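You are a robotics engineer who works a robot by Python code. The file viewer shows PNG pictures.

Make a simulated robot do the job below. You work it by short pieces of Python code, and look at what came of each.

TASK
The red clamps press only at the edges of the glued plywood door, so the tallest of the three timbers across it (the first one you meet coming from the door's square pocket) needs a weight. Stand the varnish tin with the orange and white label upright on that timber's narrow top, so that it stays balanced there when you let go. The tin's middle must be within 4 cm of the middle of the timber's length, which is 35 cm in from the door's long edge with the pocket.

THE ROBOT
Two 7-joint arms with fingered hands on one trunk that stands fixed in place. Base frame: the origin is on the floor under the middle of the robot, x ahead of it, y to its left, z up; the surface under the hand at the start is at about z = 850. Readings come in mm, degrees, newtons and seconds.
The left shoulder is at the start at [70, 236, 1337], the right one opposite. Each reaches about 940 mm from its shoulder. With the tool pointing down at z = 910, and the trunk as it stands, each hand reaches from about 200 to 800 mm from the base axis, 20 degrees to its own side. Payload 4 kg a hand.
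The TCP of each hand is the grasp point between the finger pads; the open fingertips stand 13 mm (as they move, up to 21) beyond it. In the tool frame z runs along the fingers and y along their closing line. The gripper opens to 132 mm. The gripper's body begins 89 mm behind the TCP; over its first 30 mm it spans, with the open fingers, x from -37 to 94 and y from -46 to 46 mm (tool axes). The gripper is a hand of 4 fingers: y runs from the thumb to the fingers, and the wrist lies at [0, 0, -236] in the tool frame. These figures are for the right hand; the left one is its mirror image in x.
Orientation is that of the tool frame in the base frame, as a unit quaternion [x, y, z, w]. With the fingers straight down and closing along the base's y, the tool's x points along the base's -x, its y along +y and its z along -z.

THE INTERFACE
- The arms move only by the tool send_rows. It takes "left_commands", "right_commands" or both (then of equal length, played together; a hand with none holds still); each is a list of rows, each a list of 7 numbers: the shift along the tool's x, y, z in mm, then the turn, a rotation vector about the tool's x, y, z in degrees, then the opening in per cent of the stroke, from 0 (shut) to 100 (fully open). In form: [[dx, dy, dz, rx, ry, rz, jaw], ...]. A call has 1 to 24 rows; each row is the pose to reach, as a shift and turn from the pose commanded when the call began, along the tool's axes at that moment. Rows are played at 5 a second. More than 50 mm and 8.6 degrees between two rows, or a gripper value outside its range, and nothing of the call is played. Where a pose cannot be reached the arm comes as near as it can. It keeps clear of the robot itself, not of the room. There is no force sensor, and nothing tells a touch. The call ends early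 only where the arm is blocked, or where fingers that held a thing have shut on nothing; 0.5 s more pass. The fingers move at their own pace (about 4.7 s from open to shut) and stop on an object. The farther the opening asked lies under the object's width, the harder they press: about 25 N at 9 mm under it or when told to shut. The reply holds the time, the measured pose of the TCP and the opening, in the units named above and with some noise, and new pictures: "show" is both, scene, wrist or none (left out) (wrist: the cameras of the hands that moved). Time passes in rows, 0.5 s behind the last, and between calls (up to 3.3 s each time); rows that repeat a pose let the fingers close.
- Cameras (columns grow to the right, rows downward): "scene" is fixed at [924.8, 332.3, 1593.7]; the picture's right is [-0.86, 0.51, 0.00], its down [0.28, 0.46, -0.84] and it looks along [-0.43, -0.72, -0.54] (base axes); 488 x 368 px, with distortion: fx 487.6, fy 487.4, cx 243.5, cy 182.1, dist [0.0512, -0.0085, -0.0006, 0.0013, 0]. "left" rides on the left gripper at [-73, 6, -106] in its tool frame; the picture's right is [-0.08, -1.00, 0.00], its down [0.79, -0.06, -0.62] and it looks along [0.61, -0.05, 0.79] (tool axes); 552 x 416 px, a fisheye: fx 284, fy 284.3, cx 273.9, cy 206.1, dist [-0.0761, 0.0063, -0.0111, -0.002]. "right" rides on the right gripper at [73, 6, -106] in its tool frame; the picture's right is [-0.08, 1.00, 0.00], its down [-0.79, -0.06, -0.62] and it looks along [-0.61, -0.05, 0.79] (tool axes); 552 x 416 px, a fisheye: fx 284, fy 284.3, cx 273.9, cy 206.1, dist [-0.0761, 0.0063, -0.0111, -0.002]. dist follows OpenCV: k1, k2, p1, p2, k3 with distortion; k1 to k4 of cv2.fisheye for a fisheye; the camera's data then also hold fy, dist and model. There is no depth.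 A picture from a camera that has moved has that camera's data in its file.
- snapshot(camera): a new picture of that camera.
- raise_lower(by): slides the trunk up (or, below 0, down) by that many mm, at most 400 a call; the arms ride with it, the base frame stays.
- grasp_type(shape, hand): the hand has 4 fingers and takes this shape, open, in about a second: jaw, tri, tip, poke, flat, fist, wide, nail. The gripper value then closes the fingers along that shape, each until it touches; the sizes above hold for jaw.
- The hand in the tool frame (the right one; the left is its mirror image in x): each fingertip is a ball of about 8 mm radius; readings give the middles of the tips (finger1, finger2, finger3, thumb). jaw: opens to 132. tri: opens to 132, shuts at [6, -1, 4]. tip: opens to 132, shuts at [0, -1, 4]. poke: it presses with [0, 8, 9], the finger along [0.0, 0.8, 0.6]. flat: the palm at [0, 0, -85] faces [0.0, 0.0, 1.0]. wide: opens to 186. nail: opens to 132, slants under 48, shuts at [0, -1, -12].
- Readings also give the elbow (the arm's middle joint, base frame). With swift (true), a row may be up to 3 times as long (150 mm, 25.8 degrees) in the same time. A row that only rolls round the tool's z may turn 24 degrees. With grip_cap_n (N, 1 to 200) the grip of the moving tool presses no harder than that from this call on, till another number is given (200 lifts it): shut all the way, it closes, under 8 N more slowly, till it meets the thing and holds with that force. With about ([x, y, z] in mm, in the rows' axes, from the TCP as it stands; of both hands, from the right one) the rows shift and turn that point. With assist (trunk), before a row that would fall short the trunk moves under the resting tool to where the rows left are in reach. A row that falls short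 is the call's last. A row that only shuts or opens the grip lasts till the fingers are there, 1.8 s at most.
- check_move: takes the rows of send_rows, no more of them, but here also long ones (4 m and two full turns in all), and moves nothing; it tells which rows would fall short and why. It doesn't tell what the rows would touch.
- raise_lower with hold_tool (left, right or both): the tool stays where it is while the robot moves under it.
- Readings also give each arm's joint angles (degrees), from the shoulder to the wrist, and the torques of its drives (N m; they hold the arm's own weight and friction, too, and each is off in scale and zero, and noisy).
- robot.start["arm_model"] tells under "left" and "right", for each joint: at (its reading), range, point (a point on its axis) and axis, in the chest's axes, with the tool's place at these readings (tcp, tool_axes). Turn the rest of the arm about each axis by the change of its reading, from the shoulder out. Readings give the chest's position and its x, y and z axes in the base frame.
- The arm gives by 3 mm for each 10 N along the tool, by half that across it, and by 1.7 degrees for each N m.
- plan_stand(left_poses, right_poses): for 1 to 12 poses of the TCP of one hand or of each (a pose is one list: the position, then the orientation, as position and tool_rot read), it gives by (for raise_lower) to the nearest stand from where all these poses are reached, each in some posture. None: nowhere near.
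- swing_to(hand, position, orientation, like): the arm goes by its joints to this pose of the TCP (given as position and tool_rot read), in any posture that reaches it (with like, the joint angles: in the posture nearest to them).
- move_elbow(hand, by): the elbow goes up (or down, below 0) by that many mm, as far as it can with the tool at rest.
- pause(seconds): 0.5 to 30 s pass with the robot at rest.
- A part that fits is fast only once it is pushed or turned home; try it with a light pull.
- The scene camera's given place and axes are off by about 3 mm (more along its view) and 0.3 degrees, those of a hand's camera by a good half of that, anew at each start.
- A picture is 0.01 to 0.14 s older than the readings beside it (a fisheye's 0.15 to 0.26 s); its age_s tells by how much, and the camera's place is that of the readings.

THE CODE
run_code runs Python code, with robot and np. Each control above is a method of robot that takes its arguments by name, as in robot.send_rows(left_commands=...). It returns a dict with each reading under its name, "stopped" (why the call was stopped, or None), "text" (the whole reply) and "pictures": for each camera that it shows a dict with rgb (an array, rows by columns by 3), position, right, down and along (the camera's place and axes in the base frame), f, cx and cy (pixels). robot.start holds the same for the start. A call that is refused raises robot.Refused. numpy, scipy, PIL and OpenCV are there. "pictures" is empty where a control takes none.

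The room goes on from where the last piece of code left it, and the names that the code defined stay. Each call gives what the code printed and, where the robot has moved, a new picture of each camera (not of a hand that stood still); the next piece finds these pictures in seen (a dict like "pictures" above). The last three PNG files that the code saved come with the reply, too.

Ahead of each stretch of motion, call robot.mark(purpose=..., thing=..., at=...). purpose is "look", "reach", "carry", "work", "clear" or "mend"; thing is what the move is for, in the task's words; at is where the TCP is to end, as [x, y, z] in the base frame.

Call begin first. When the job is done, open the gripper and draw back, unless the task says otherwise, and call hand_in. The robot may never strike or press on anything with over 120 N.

Request:
begin()

```text
The code runs in /workdir/runs/start0.
t: 0.0
left_position: [559.1, 17.7, 1270.2]
left_tool_rot: [0.0, 1.0, 0.0, -0.002]
left_gripper_width: 131.7
left_shape: jaw
left_fingertips: [[-23.1, 73.7, 5.3], [0.0, 73.6, 5.8], [23.3, 74.3, 3.9], [0.1, -76.0, 3.5]]
left_joint angles: [138.5, 0.4, -126.0, 76.5, -69.5, 54.8, -109.7]
left_joint torques: [19.5, 4.43, 6.42, -8.66, 0.07, -0.09, 0.09]
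left_elbow: [314.5, 212.0, 1584.9]
right_position: [401.6, -388.4, 1324.8]
right_tool_rot: [0.0, 1.0, 0.001, 0.0]
right_gripper_width: 132.0
right_shape: jaw
right_fingertips: [[22.8, 74.1, 4.7], [0.2, 74.6, 4.5], [-22.7, 73.9, 5.9], [-0.1, -74.9, 4.5]]
right_joint angles: [1.8, 146.6, 11.3, 111.7, -71.3, 55.6, 36.8]
right_joint torques: [7.55, 8.39, 4.83, -6.3, 0.05, 0.09, 0.05]
right_elbow: [92.9, -421.3, 1629.9]
trunk travel left (down, up): [-816.0, 124.0]
chest position: [3.2, -2.4, 1337.1]
chest axes: [[1.0, 0.0, -0.0029], [0.0, 1.0, 0.0013], [0.0029, -0.0013, 1.0]]
at 0 s; pictures: scene, right, left
```

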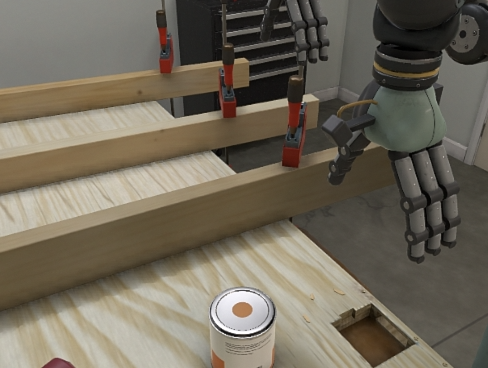

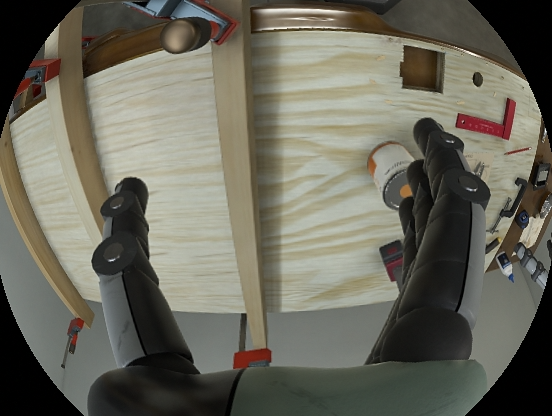

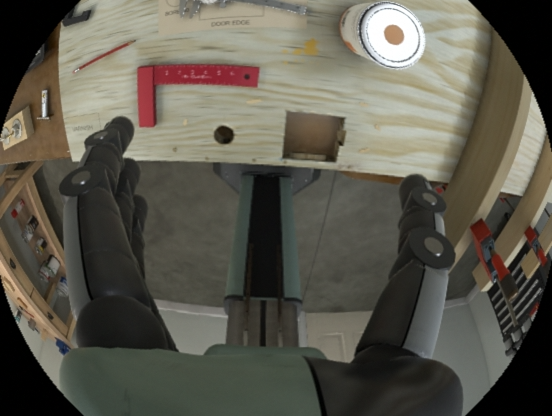

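```python
import cv2, numpy as np
from PIL import Image
S=robot.start
print(S.keys())
for k,p in S['pictures'].items():
    print(k,{a:(b if a!='rgb' else b.shape) for a,b in p.items()})
    Image.fromarray(p['rgb']).resize((p['rgb'].shape[1]*3,p['rgb'].shape[0]*3),Image.BICUBIC).save(f's_{k}.png')
print(S['arm_model'])
```

```text
dict_keys(['stopped', 'text', 't', 'left_position', 'left_tool_rot', 'left_gripper_width', 'left_shape', 'left_fingertips', 'left_joint angles', 'left_joint torques', 'left_elbow', 'right_position', 'right_tool_rot', 'right_gripper_width', 'right_shape', 'right_fingertips', 'right_joint angles', 'right_joint torques', 'right_elbow', 'trunk travel left (down, up)', 'chest position', 'chest axes', 'pictures', 'arm_model'])
scene {'position': array([ 924.8,  332.3, 1593.7]), 'right': array([-0.8575,  0.5145,  0.    ]), 'down': array([ 0.2764,  0.4607, -0.8434]), 'along': array([-0.4339, -0.7233, -0.5372]), 'f': 487.6, 'cx': 243.5, 'cy': 182.1, 'fy': 487.4, 'dist': array([ 0.0512, -0.0085, -0.0006,  0.0013,  0.    ]), 'model': 'radial', 'age_s': 0.027, 'rgb': (368, 488, 3)}
right {'position': array([ 329.1, -383.7, 1432.2]), 'right': array([7.74e-02, 9.97e-01, 8.00e-04]), 'down': array([ 0.7845, -0.0614,  0.6171]), 'along': array([ 0.6153, -0.0471, -0.7868]), 'f': 284.0, 'cx': 273.9, 'cy': 206.1, 'fy': 284.3, 'dist': array([-0.0761,  0.0063, -0.0111, -0.002 ]), 'model': 'fisheye', 'age_s': 0.204, 'rgb': (416, 552, 3)}
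left {'position': array([ 634.2,   24.1, 1377. ]), 'right': array([ 0.0781, -0.997 , -0.0023]), 'down': array([-0.7836, -0.0629,  0.6181]), 'along': array([-0.6163, -0.0464, -0.7861]), 'f': 284.0, 'cx': 273.9, 'cy': 206.1, 'fy': 284.3, 'dist': array([-0.0761,  0.0063, -0.0111, -0.002 ]), 'model': 'fisheye', 'age_s': 0.19, 'rgb': (416, 552, 3)}
{'left': {'at': [138.48, 0.36, -125.97, 76.54, -69.53, 54.8, -109.7], 'range': [[-66.0, 170.0], [-23.0, 147.0], [-147.0, 147.0], [2.0, 144.0], [-84.0, 84.0], [-115.0, 115.0], [-172.0, 172.0]], 'point': [[66.1, 164.0, 0.3], [66.1, 237.3, 0.2], [135.0, 238.0, 78.4], [309.5, 214.4, 248.9], [490.6, 0.4, 219.1], [551.2, 21.9, 174.1], [551.4, 21.8, 119.1]], 'axis': [[0.0, -1.0, 0.0013], [-0.7506, 0.0009, 0.6607], [-0.6607, -0.0072, -0.7506], [0.6051, 0.5867, -0.5382], [-0.5391, -0.1956, -0.8192], [-0.3372, 0.9414, -0.0028], [-0.0044, 0.0014, 1.0]], 'slides': [False, False, False, False, False, False, False], 'tcp': [552.2, 21.6, -62.2], 'tool_axes': [[-1.0, -0.0001, -0.0044], [-0.0001, 1.0, -0.0014], [0.0044, -0.0014, -1.0]]}, 'right': {'at': [1.8, 146.57, 11.35, 111.66, -71.31, 55.64, 36.83], 'range': [[-66.0, 170.0], [-23.0, 147.0], [-147.0, 147.0], [2.0, 144.0], [-84.0, 84.0], [-115.0, 115.0], [-172.0, 172.0]], 'point': [[66.1, -160.5, 0.7], [66.1, -233.7, 0.8], [63.1, -291.0, 87.8], [86.8, -419.5, 295.2], [354.4, -334.0, 271.8], [393.5, -386.0, 227.8], [393.8, -386.0, 172.8]], 'axis': [[0.0, -1.0, 0.0013], [-0.9994, 0.0, -0.0343], [-0.0286, -0.5498, 0.8348], [-0.2151, 0.819, 0.532], [0.3337, -0.4503, 0.8282], [0.8004, 0.5994, 0.0033], [0.0055, -0.0017, -1.0]], 'slides': [False, False, False, False, False, False, False], 'tcp': [394.8, -386.4, -8.6], 'tool_axes': [[-1.0, 0.0001, -0.0055], [0.0001, 1.0, -0.0017], [0.0055, -0.0017, -1.0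]]}}
at 0 s; pictures: s_scene.png, s_right.png, s_left.png
```

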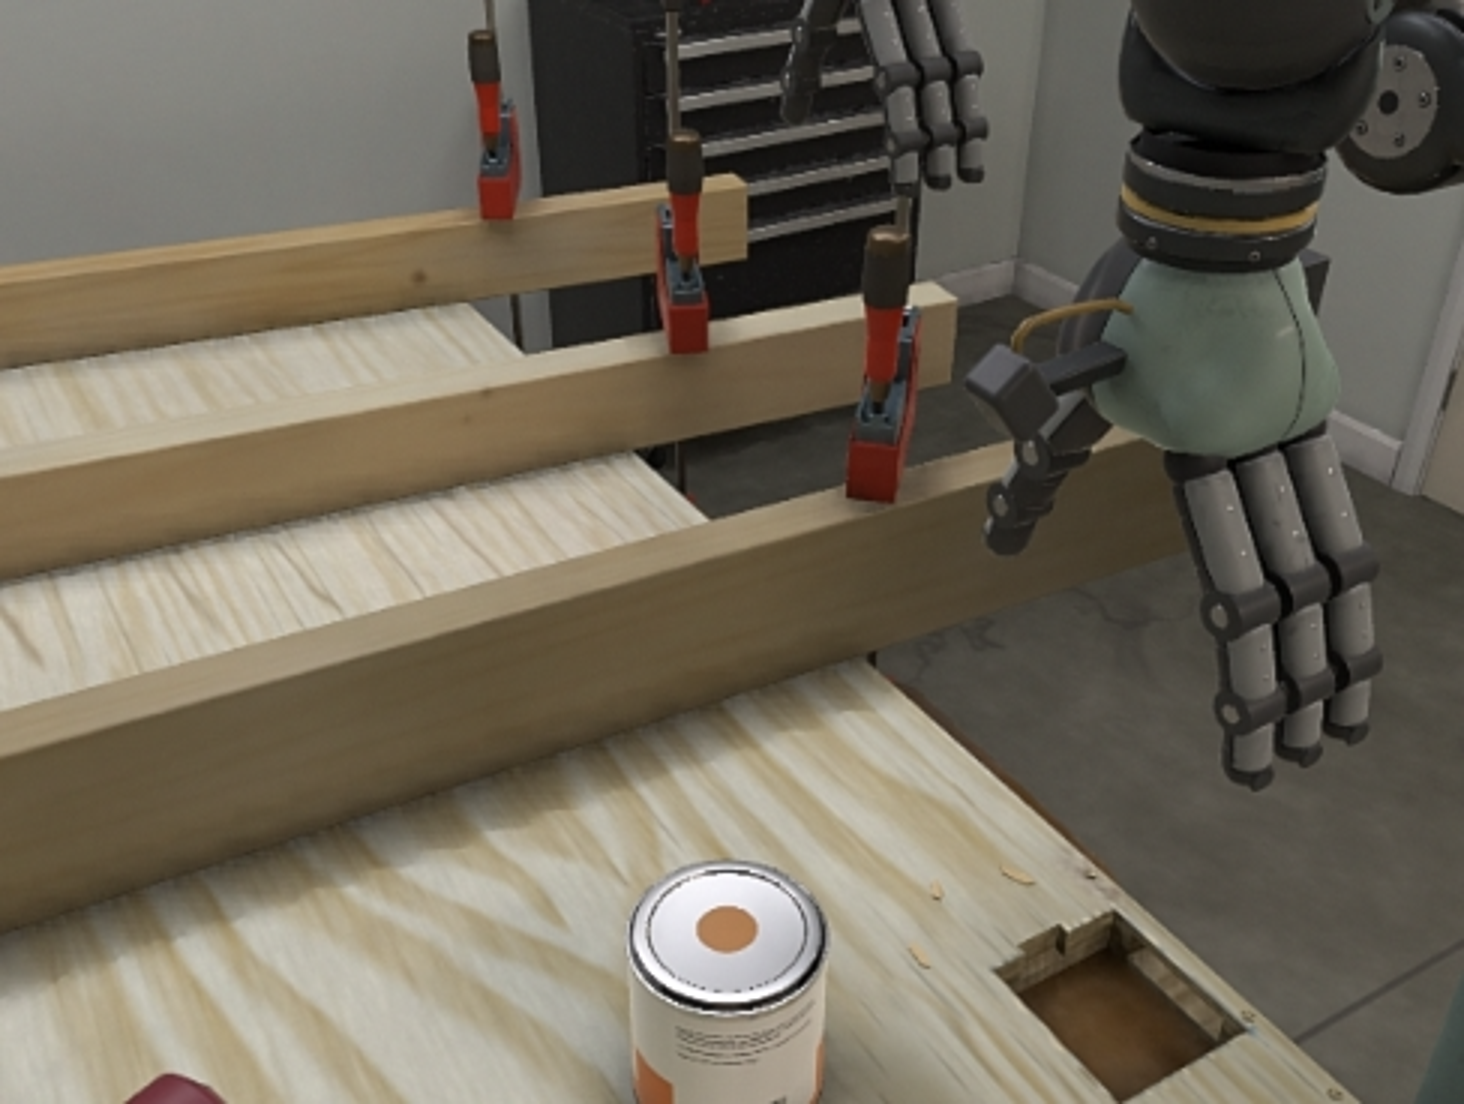

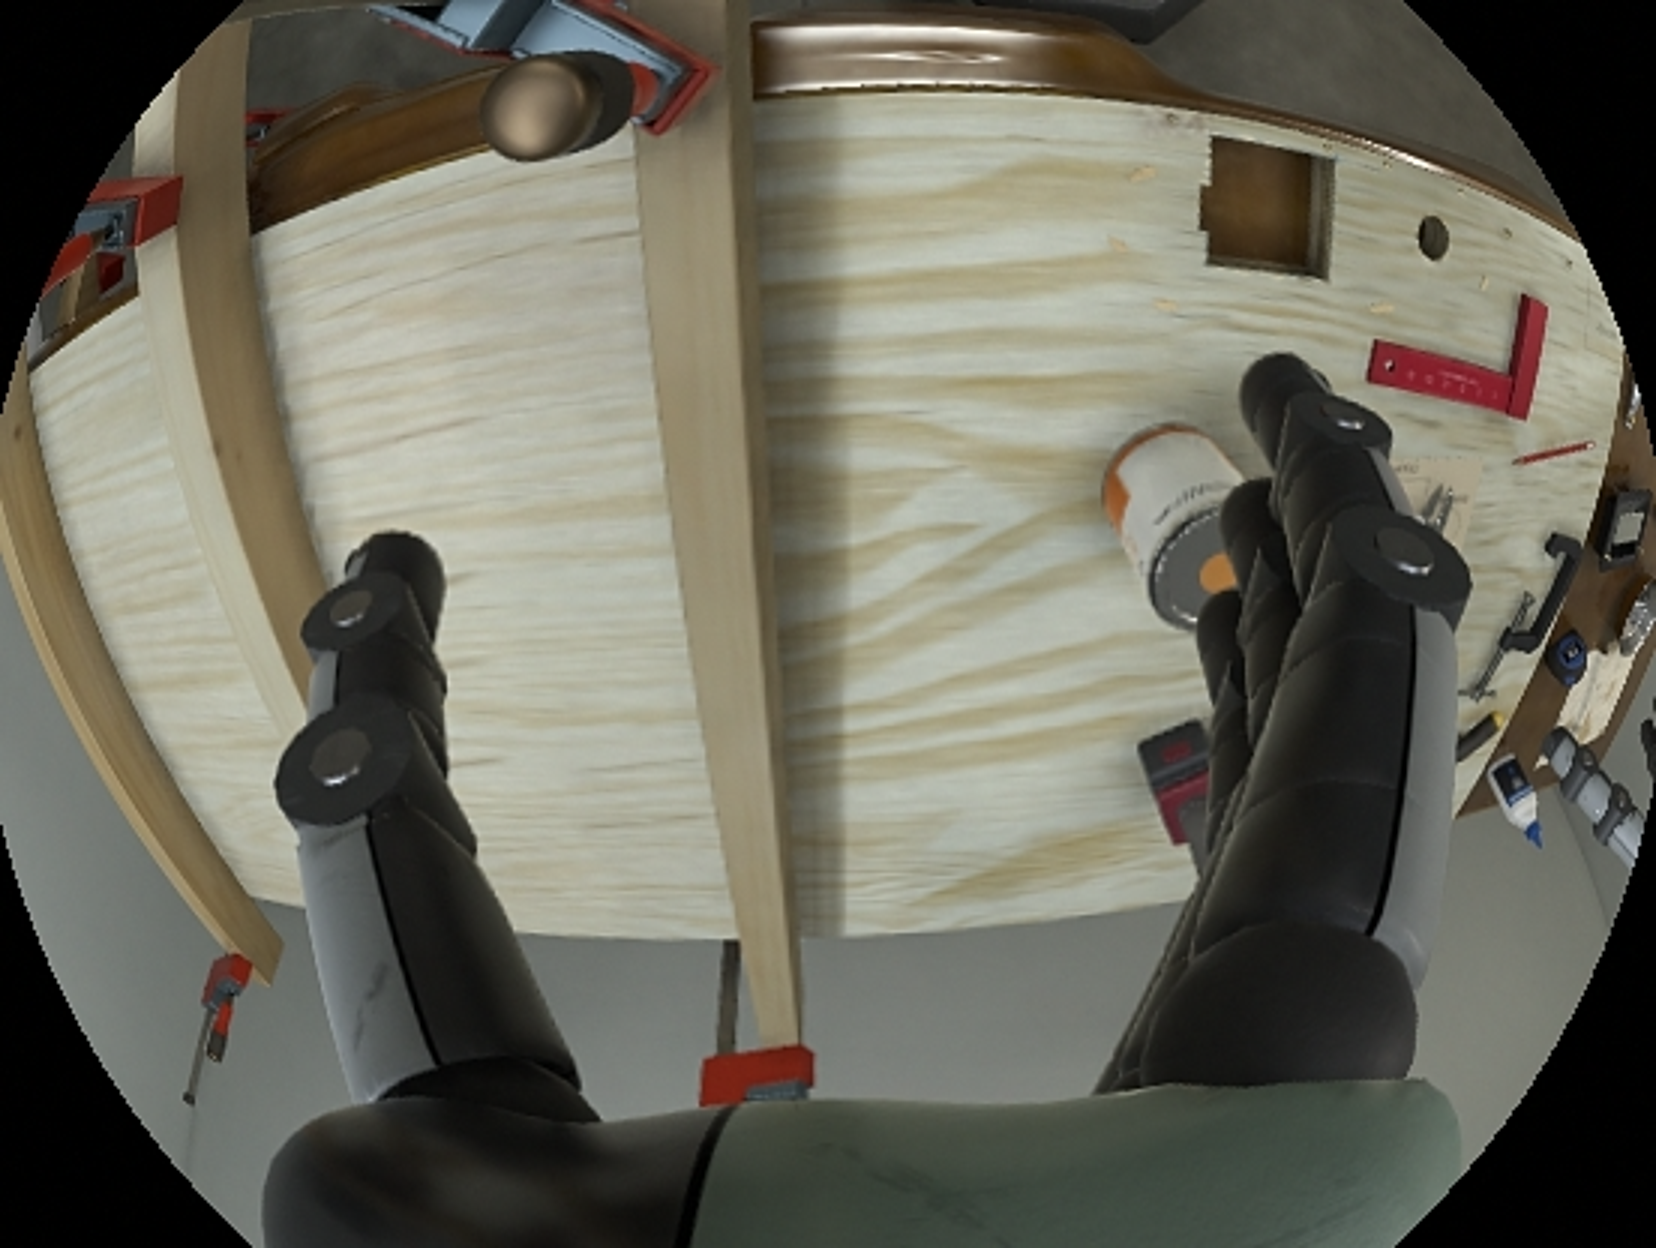

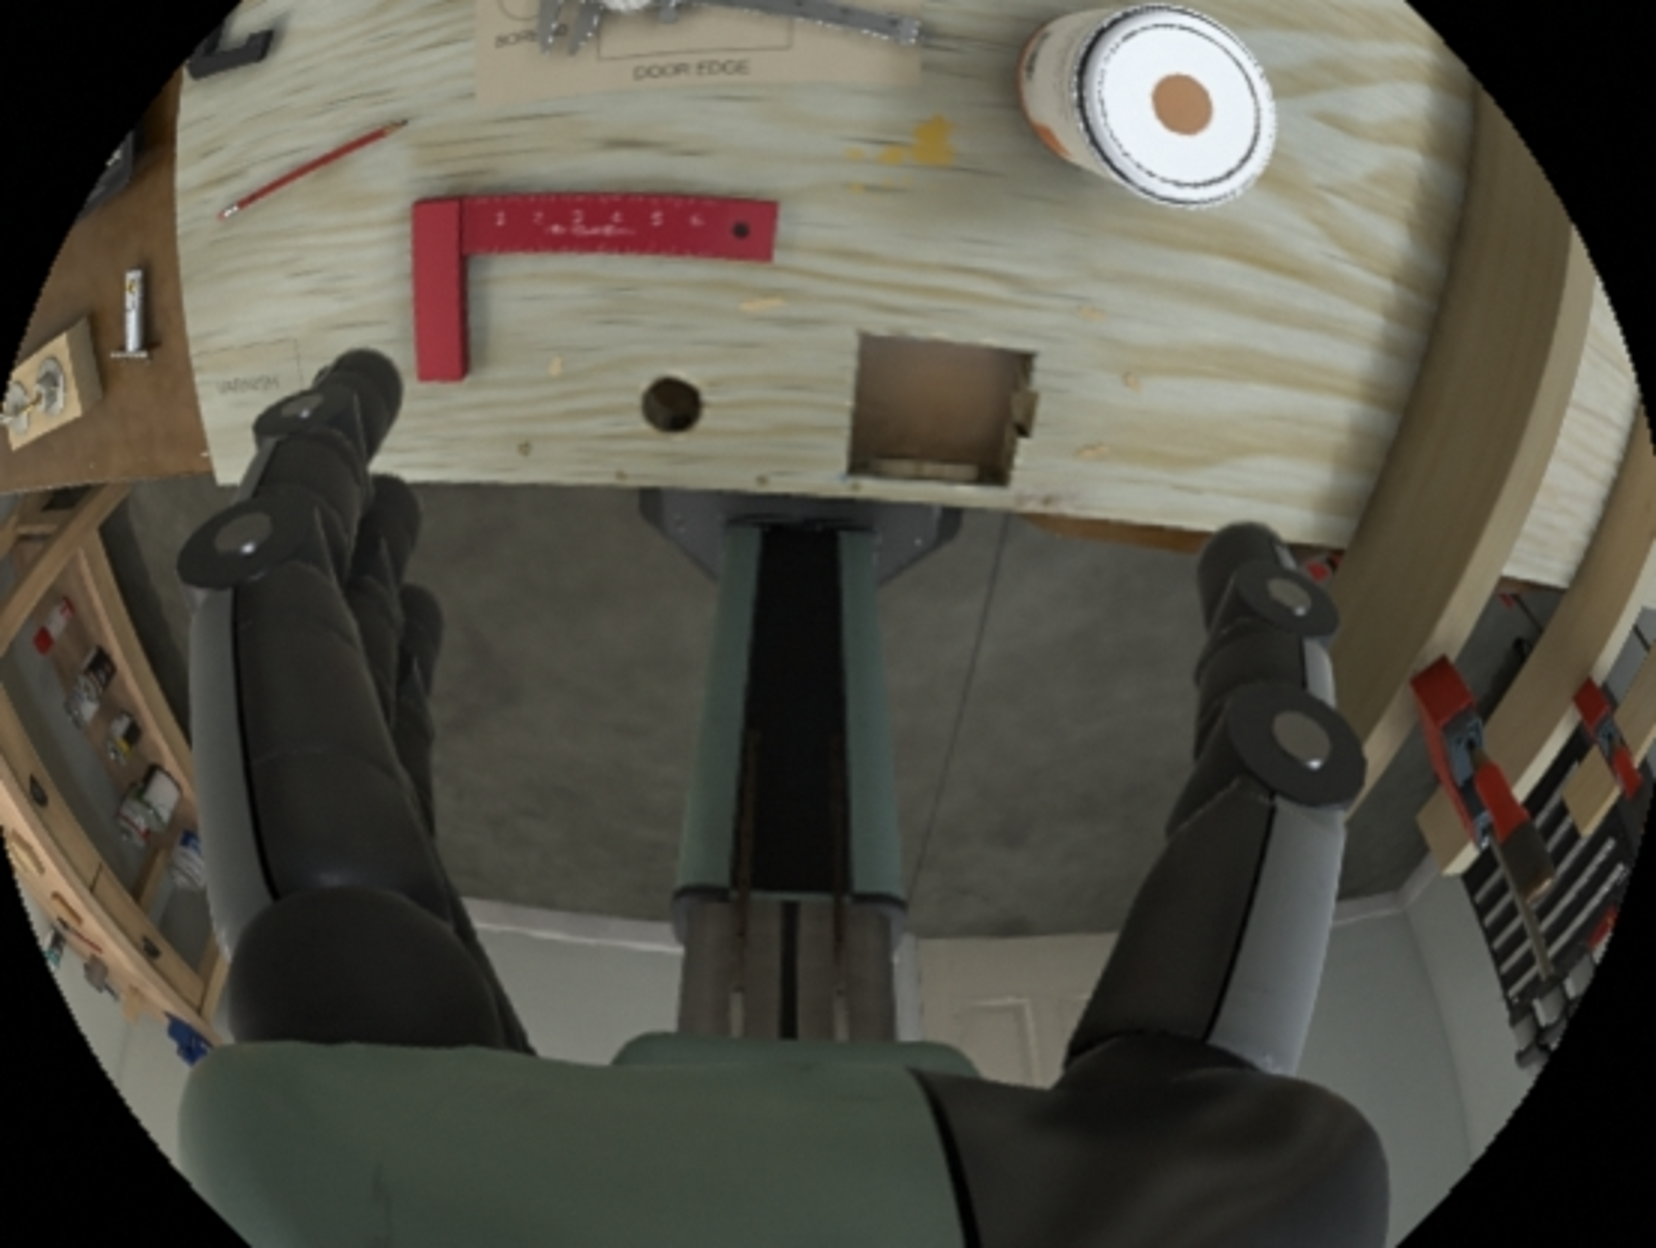

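```python
from scipy.spatial.transform import Rotation as Rot
from scipy.optimize import least_squares
def KR(p):
    K=np.array([[p['f'],0,p['cx']],[0,p['fy'],p['cy']],[0,0,1.]])
    R=np.array([p['right'],p['down'],p['along']])
    u,s,vt=np.linalg.svd(R); return K,u@vt
def ray(p,uv):
    K,R=KR(p); uv=np.array(uv,float).reshape(-1,1,2)
    if p['model']=='fisheye': n=cv2.fisheye.undistortPoints(uv,K,np.array(p['dist'],float))
    else: n=cv2.undistortPoints(uv,K,np.array(p['dist'],float))
    n=np.c_[n.reshape(-1,2),np.ones(len(n))]@R
    n/=np.linalg.norm(n,axis=1)[:,None]
    return n if len(n)>1 else n[0]
def proj(p,X):
    K,R=KR(p); X=np.array(X,float).reshape(-1,3); c=(X-p['position'])@R.T
    if p['model']=='fisheye':
        r=np.hypot(c[:,0],c[:,1]); th=np.arctan2(r,c[:,2]); k=p['dist']
        td=th*(1+k[0]*th**2+k[1]*th**4+k[2]*th**6+k[3]*th**8)
        td=np.where(th>1.3,5,td)
        uv=np.c_[K[0,0]*td*c[:,0]/(r+1e-12)+K[0,2],K[1,1]*td*c[:,1]/(r+1e-12)+K[1,2]]
    else:
        x=c[:,0]/c[:,2];y=c[:,1]/c[:,2];r2=x*x+y*y;k1,k2,p1,p2,k3=p['dist']
        d=1+k1*r2+k2*r2**2+k3*r2**3
        uv=np.c_[K[0,0]*(x*d+2*p1*x*y+p2*(r2+2*x*x))+K[0,2],K[1,1]*(y*d+p1*(r2+2*y*y)+2*p2*x*y)+K[1,2]]
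    return uv
def onz(p,uv,z):
    d=np.atleast_2d(ray(p,uv)); t=(z-p['position'][2])/d[:,2]
    return np.squeeze(p['position']+d*t[:,None])
def tri(obs):
    A=np.zeros((3,3));b=np.zeros(3)
    for p,uv in obs:
        d=ray(p,uv);M=np.eye(3)-np.outer(d,d);A+=M;b+=M@p['position']
    X=np.linalg.solve(A,b)
    return X,[np.round(proj(p,X)[0]-uv,2) for p,uv in obs]
P0=S['pictures']; sc,ri,le=P0['scene'],P0['right'],P0['left']
u3=lambda *a:(np.array(a,float)+.5)/3-.5
np.set_printoptions(precision=1,suppress=True)
print('lid',tri([(sc,u3(726,929)),(le,u3(1182,104)),(ri,u3(1222,575))]))
print('lid',tri([(sc,u3(726,929)),(le,u3(1182,104))]))
print('pocket far-right',tri([(sc,u3(992,969)),(le,u3(1038,352)),(ri,u3(1206,264))]))
print('pocket near-right',tri([(sc,u3(1114,910)),(le,u3(1008,486)),(ri,u3(1212,135))]))
print('pocket near-left',tri([(sc,u3(1252,1033)),(le,u3(846,476)),(ri,u3(1335,159))]))
print('pocket far-left',tri([(le,u3(860,333)),(ri,u3(1329,281))]))
def ortho(p,z,x0,x1,y0,y1,s=1.0):
    # image: rows = x decreasing, cols = y decreasing
    xs=np.arange(x1,x0,-1/s); ys=np.arange(y1,y0,-1/s)
    Y,X=np.meshgrid(ys,xs)
    uv=proj(p,np.c_[X.ravel(),Y.ravel(),np.full(X.size,z)]).astype(np.float32).reshape(*X.shape,2)
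    return cv2.remap(p['rgb'],uv[...,0],uv[...,1],cv2.INTER_CUBIC)
for n,p in P0.items():
    im=ortho(p,850,150,1150,-900,400).copy()
    for x in range(200,1150,100):
        cv2.line(im,(0,1150-x),(20,1150-x),(0,0,255));cv2.putText(im,str(x),(22,1150-x+4),0,.4,(0,0,255))
    for y in range(-800,400,100):
        cv2.line(im,(400-y,0),(400-y,20),(0,0,255));cv2.putText(im,str(y),(400-y-12,32),0,.4,(0,0,255))
    Image.fromarray(im).save(f'o_{n}.png')
```

```text
lid (array([ 647.6, -137.3, 1004.9]), [array([-0.6,  1. ]), array([0.6, 1.4]), array([0.3, 0.4])])
lid (array([ 649.2, -133. , 1012.2]), [array([-0.1, -0. ]), array([-0.1,  0. ])])
pocket far-right (array([ 465.1, -123.1,  882.3]), [array([-0.7,  1. ]), array([-0.3,  2. ]), array([-0.2,  0.8])])
pocket near-right (array([ 365.4, -121.3,  881.6]), [array([-0.6,  1.1]), array([-0.3,  2. ]), array([-0.4,  0.8])])
pocket near-left (array([363.4, -10.1, 881.2]), [array([-1.1,  0.6]), array([-0.7,  1.4]), array([-0.2,  0.3])])
pocket far-left (array([466.4,  -9.5, 880.8]), [array([-0.6,  0.7]), array([-0.5,  0.4])])
at 0 s; pictures: o_scene.png, o_right.png, o_left.png
```

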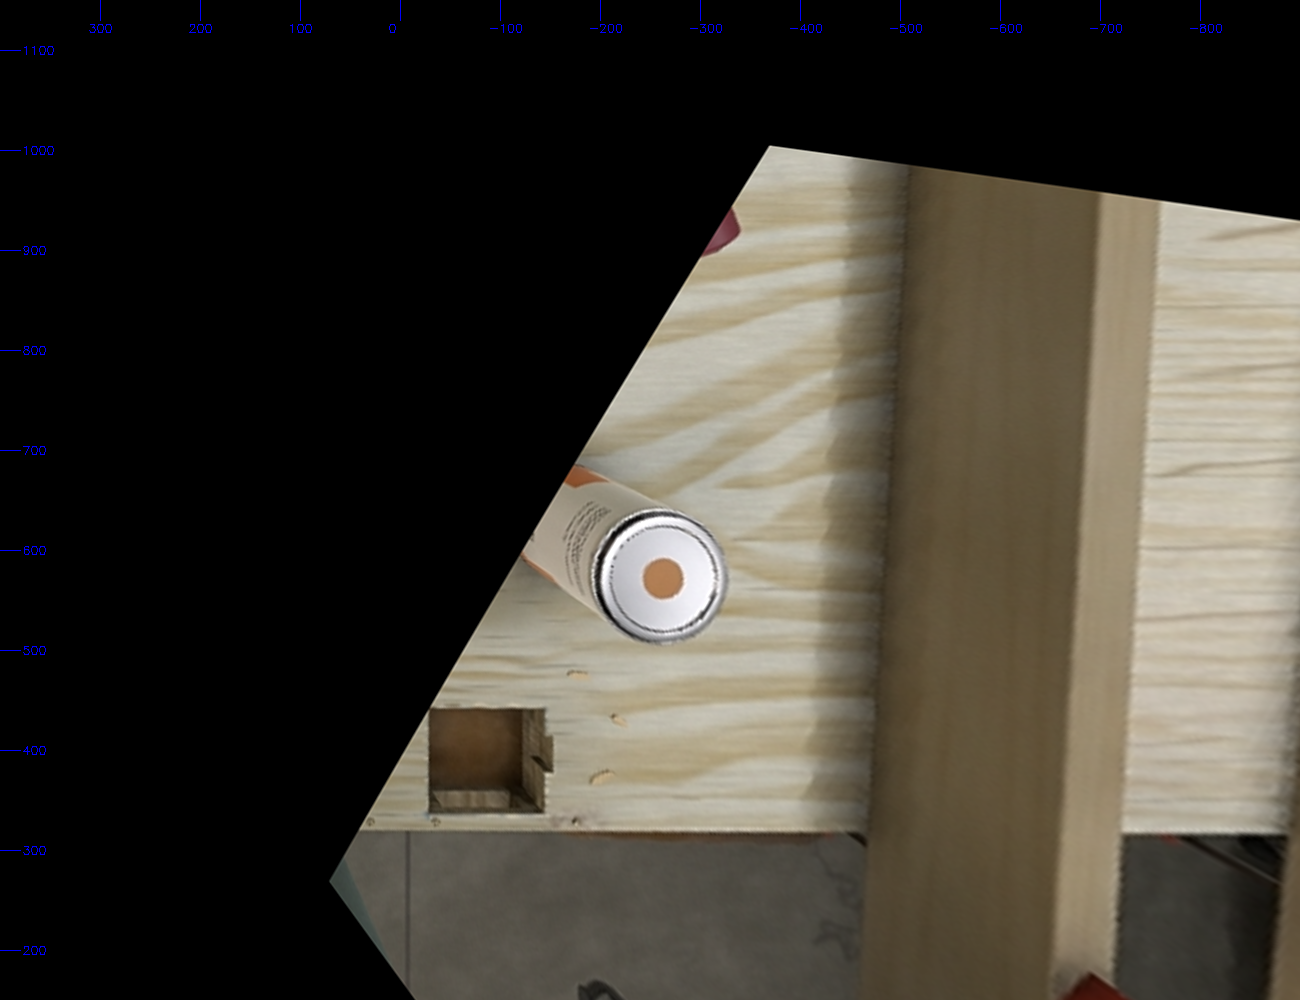

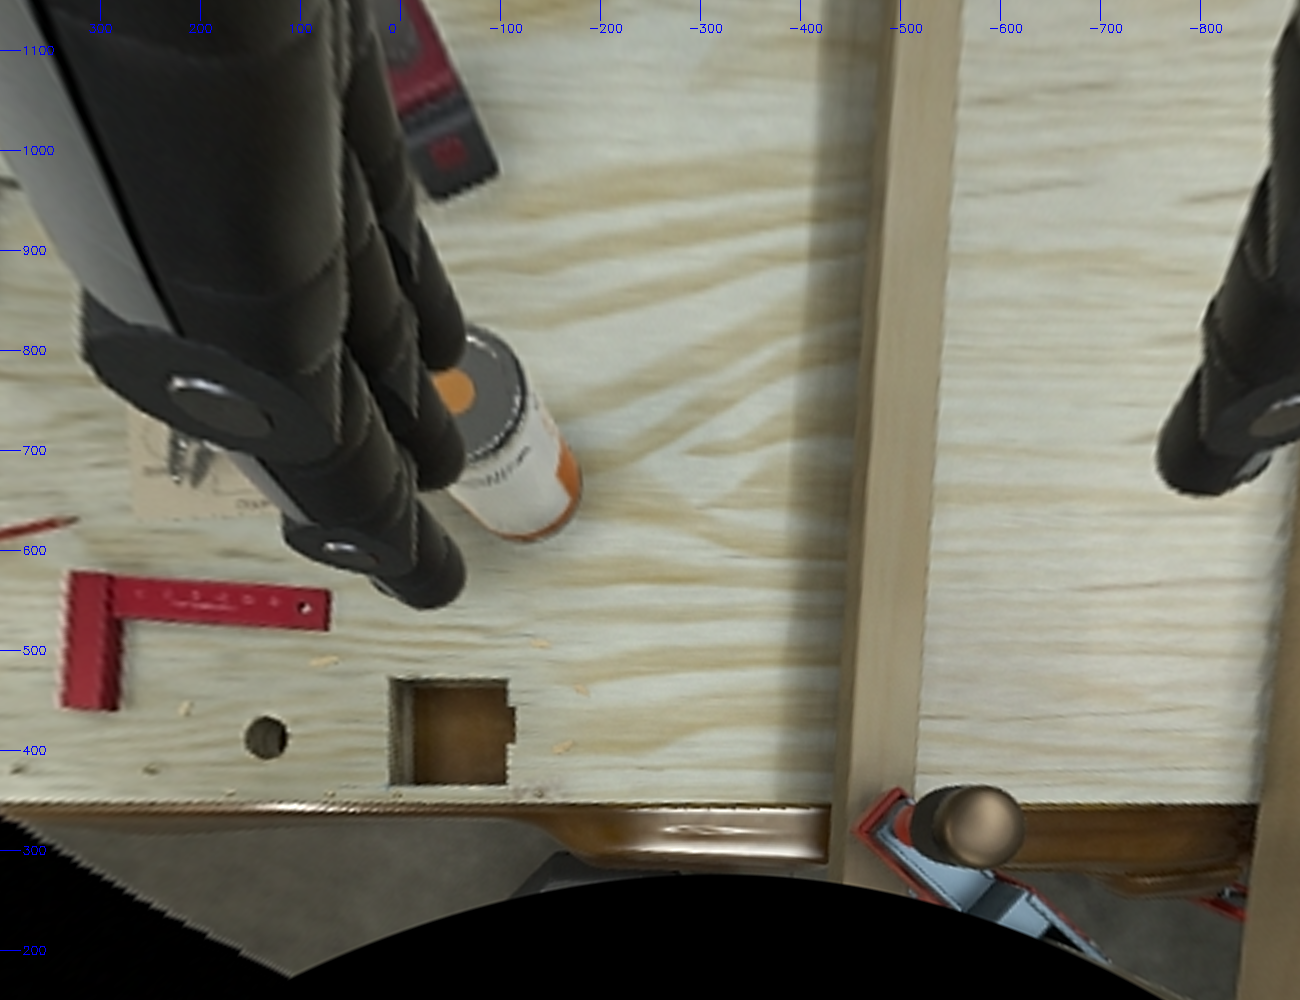

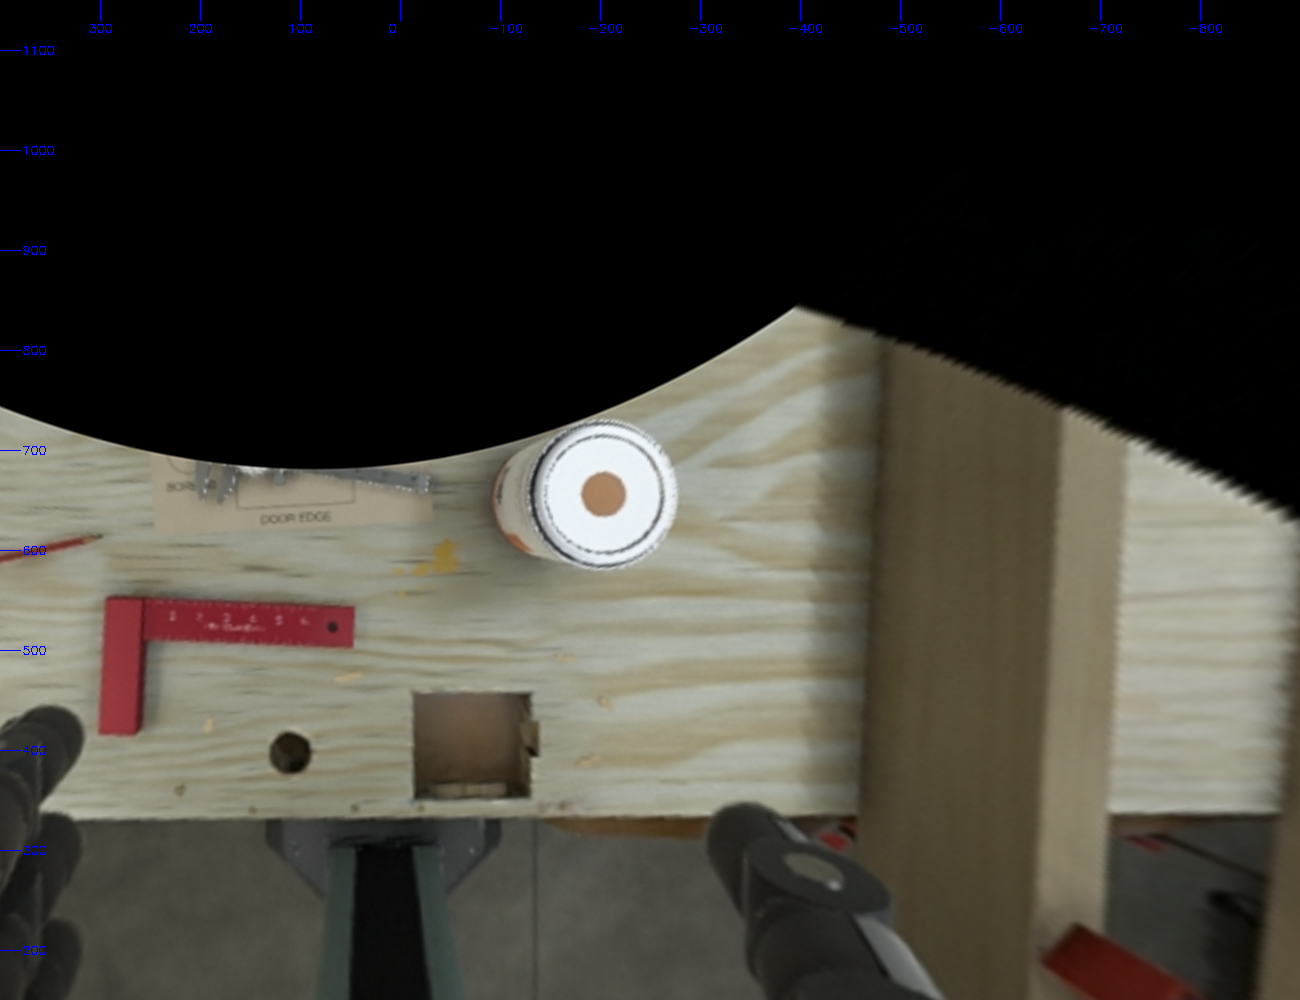

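```python
def avg(cam,n=5):
    ps=[robot.snapshot(camera=cam)['pictures'][cam] for i in range(n)]
    q=dict(ps[-1]); q['rgb']=np.mean([p['rgb'].astype(float) for p in ps],0).round().astype(np.uint8)
    for k in ['position','right','down','along']: q[k]=np.mean([p[k] for p in ps],0)
    print(cam,np.array([p['position'] for p in ps]).std(0), np.array([p['along'] for p in ps]).std(0)*57.3)
    return q
A={c:avg(c) for c in ['scene','right','left']}
sc,ri,le=A['scene'],A['right'],A['left']
def grid(p,z,x0,x1,y0,y1,s=1,step=50):
    im=ortho(p,z,x0,x1,y0,y1,s).copy()
    for x in range(int(np.ceil(x0/step))*step,x1,step):
        r=int((x1-x)*s);cv2.line(im,(0,r),(15,r),(0,0,255));cv2.putText(im,str(x),(17,r+4),0,.4,(0,0,255))
    for y in range(int(np.ceil(y0/step))*step,y1,step):
        c=int((y1-y)*s);cv2.line(im,(c,0),(c,15),(0,0,255));cv2.putText(im,str(y),(c-14,28),0,.4,(0,0,255))
    return im
for n,p in A.items():
    print(n,p['position'],p['along'].round(4).tolist())
    Image.fromarray(grid(p,883,250,950,-650,150,1.7)).save(f'o_{n}.png')
```

```text
scene [0. 0. 0.] [0. 0. 0.]
right [0. 0. 0.] [0. 0. 0.]
left [0. 0. 0.] [0. 0. 0.]
scene [ 924.8  332.3 1593.7] [-0.4339, -0.7233, -0.5372]
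right [ 329.1 -383.7 1432.2] [0.6153, -0.0471, -0.7868]
left [ 634.2   24.1 1377. ] [-0.6163, -0.0464, -0.7861]
at 0 s; pictures: o_scene.png, o_right.png, o_left.png
```

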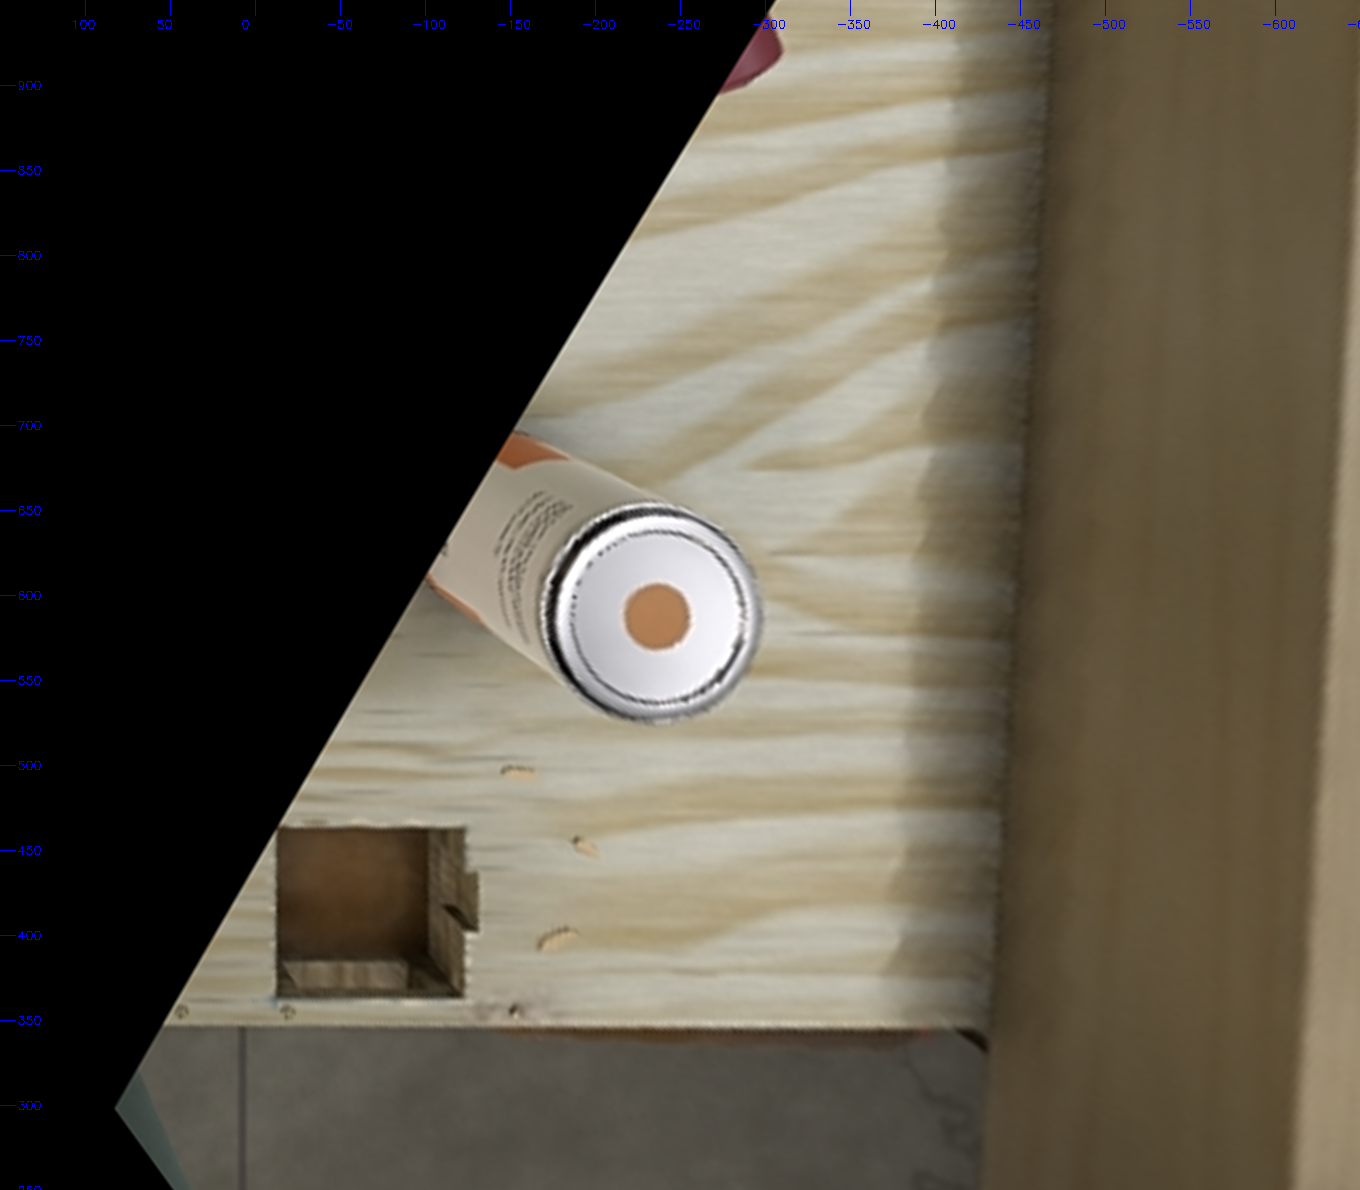

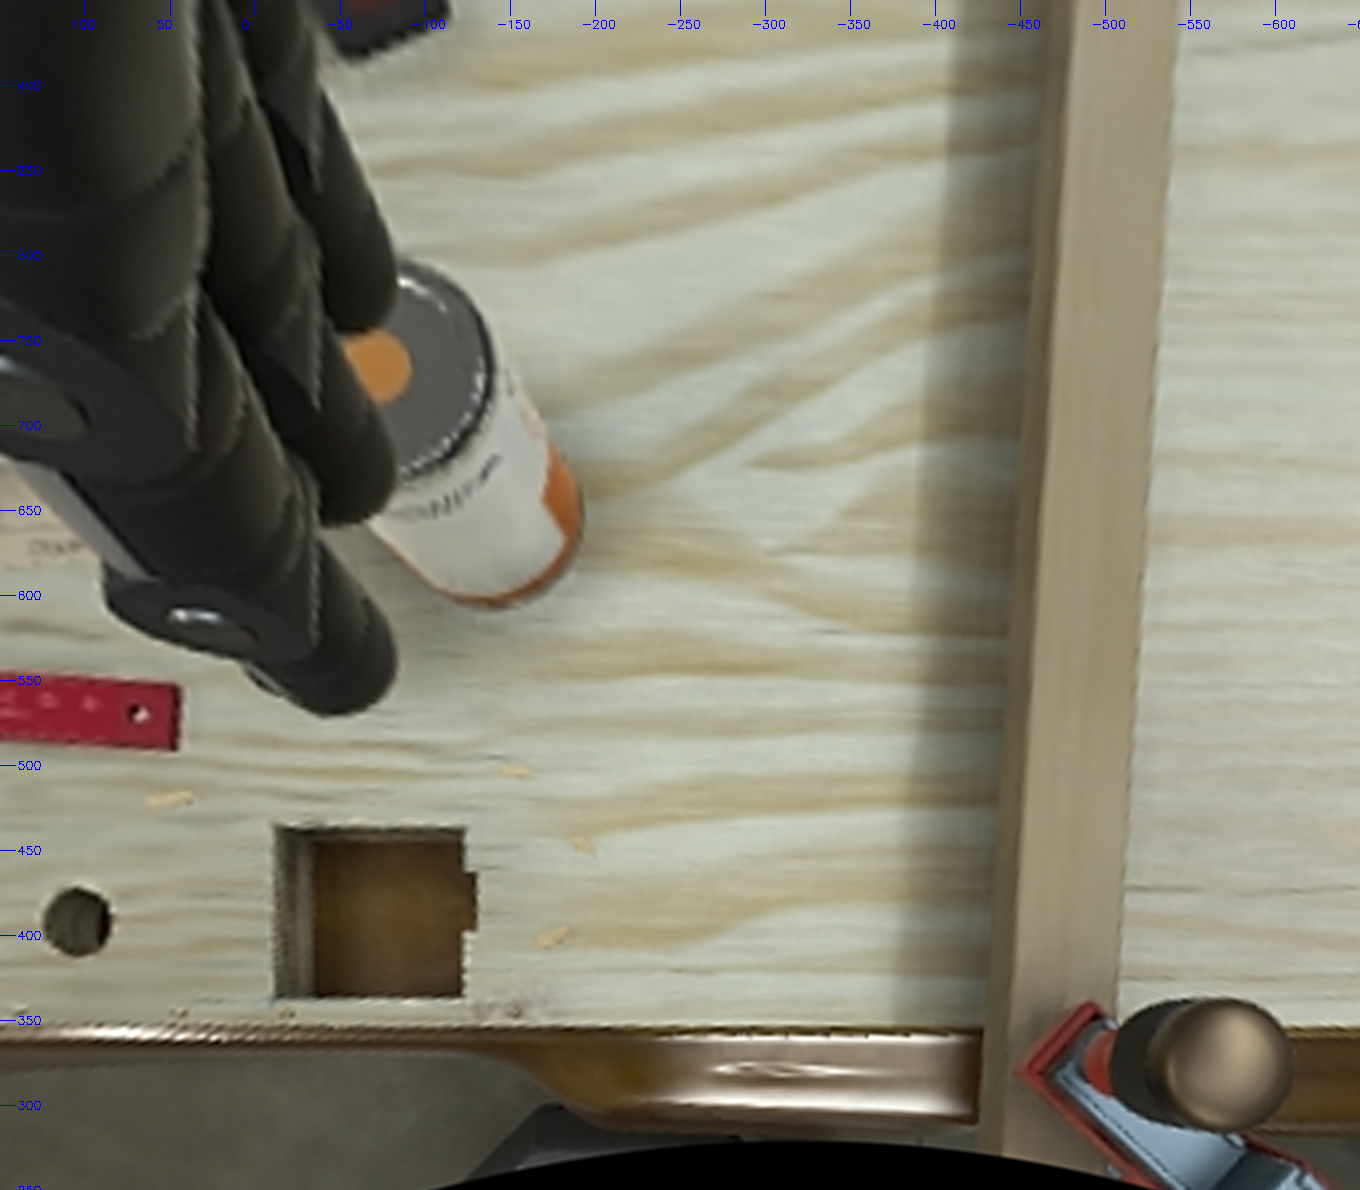

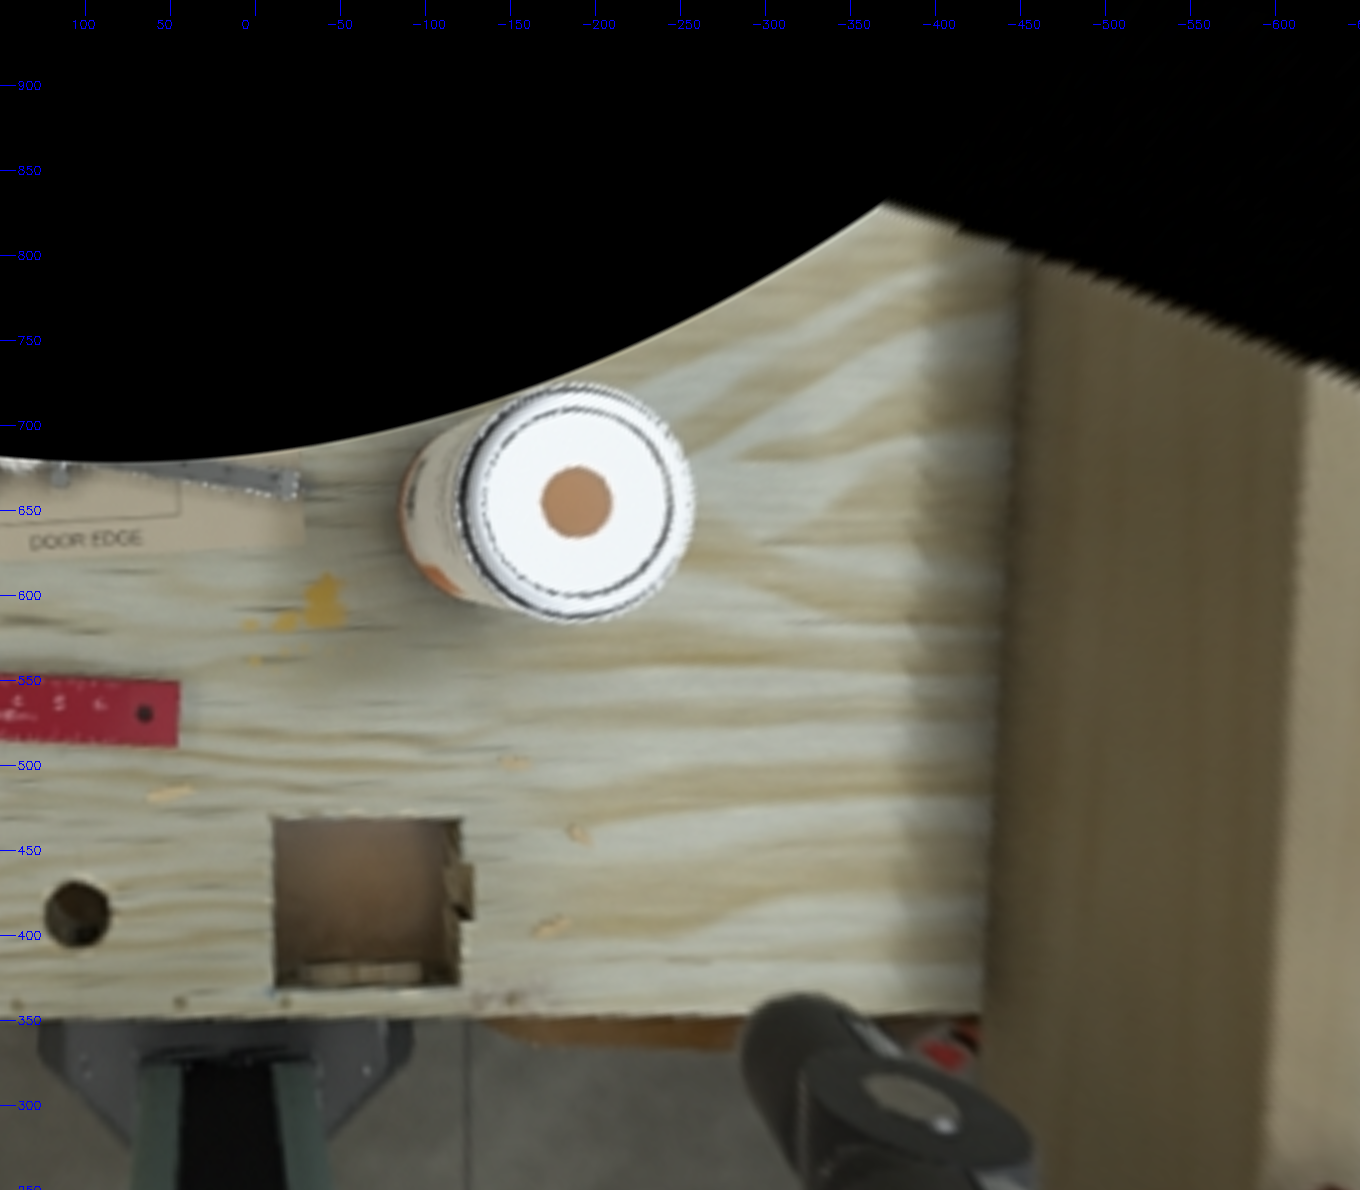

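```python
from scipy.ndimage import gaussian_filter1d, gaussian_filter
def edge_pts(p,z,xs,yfun,half=7,band=8):
    out=[]
    for x in xs:
        ys=np.arange(-half-6,half+6,0.25)
        prof=0
        for dx in np.linspace(-band,band,9):
            uv=proj(p,np.c_[np.full(len(ys),x+dx),yfun(x+dx)+ys,np.full(len(ys),z)]).astype(np.float32)
            prof=prof+cv2.remap(p['rgb'].astype(np.float32),uv[None,:,0],uv[None,:,1],cv2.INTER_LINEAR)[0]/9
        g=np.linalg.norm(gaussian_filter1d(prof,5,axis=0,order=1),axis=1); g[np.abs(ys)>half]=0
        i=g.argmax(); out.append([x,yfun(x)+ys[i],z])
    return np.array(out)
E={}
lin=lambda y0,k=-0.06:(lambda x:y0+k*(x-700))
E['scene','base']=edge_pts(sc,883,range(380,940,40),lin(-455))
E['scene','near']=edge_pts(sc,883,range(300,940,40),lin(-637))
E['scene','far']=edge_pts(sc,883,range(380,940,40),lin(-698))
E['right','base']=edge_pts(ri,883,range(380,1100,40),lin(-451))
E['right','near']=edge_pts(ri,883,range(400,1100,40),lin(-467),half=5)
E['right','far']=edge_pts(ri,883,range(400,1100,40),lin(-529))
E['left','base']=edge_pts(le,883,range(380,760,40),lin(-448))
E['left','near']=edge_pts(le,883,range(300,720,40),lin(-618))
E['left','far']=edge_pts(le,883,range(380,680,40),lin(-682))
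for k,v in E.items(): print(k,np.polyfit(v[:,0]-700,v[:,1],1).round(4).tolist(),(v[:,1]-np.polyval(np.polyfit(v[:,0],v[:,1],1),v[:,0])).std().round(2))
EUV={k:proj(A[k[0]],v) for k,v in E.items()}
# door-plane matches
def match(pa,pb,x,y,z=883,h=28,m=14):
    f=lambda im:(lambda g:g-gaussian_filter(g,14))(gaussian_filter(im[...,2].astype(np.float32),2))
    a=f(ortho(pa,z,x-h,x+h,y-h,y+h,2));b=f(ortho(pb,z,x-h-m,x+h+m,y-h-m,y+h+m,2))
    r=cv2.matchTemplate(b,a,cv2.TM_CCOEFF_NORMED);i,j=np.unravel_index(r.argmax(),r.shape)
    return np.array([x+m-i/2,y+m-j/2,z]),r.max()
pts=[(398,-177),(453,-193),(500,-155),(650,-285),(680,-290),(630,-310),(578,-330),(481,50),(530,67),(408,104),(760,-230),(820,-200),(420,-300)]
for x,y in pts:
    print((x,y),[ (lambda r:((r[0]-[x,y,883])[:2].tolist(),round(float(r[1]),2)))(match(ri,p,x,y)) for p in (sc,le)])
```

```text
('scene', 'base') [-0.0605, -452.4582] 1.28
('scene', 'near') [-0.0624, -639.0055] 0.38
('scene', 'far') [-0.0629, -696.2989] 0.2
('right', 'base') [-0.0655, -451.1951] 3.06
('right', 'near') [-0.063, -466.199] 0.6
('right', 'far') [-0.0614, -528.3604] 0.37
('left', 'base') [-0.0506, -444.1045] 0.39
('left', 'near') [-0.056, -617.8068] 0.29
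('left', 'far') [-0.0537, -680.3929] 0.28
(398, -177) [([-0.5, 9.5], 0.76), ([6.0, 12.0], 0.88)]
(453, -193) [([-0.5, -0.5], 0.81), ([6.0, 2.5], 0.89)]
(500, -155) [([0.0, -0.5], 0.84), ([5.5, 2.5], 0.93)]
(650, -285) [([0.0, -11.0], 0.49), ([5.5, -5.5], 0.64)]
(680, -290) [([-0.5, 0.0], 0.96), ([5.5, 3.0], 0.9)]
(630, -310) [([-1.0, -5.5], 0.79), ([5.0, 4.5], 0.92)]
(578, -330) [([-1.0, -1.0], 0.91), ([5.5, 4.5], 0.92)]
(481, 50) [([14.0, 14.0], 0.0), ([4.5, 0.5], 0.84)]
(530, 67) [([14.0, 14.0], 0.0), ([2.5, 1.0], 0.77)]
(408, 104) [([14.0, 14.0], 0.0), ([4.0, 0.5], 0.94)]
(760, -230) [([0.5, -12.5], 0.71), ([14.0, 14.0], 0.32)]
(820, -200) [([-14.0, 12.5], 0.23), ([14.0, 14.0], 0.0)]
(420, -300) [([-1.0, 0.0], 0.93), ([6.5, 4.0], 0.93)]
at 0 s; pictures: none, as the robot has not moved
```

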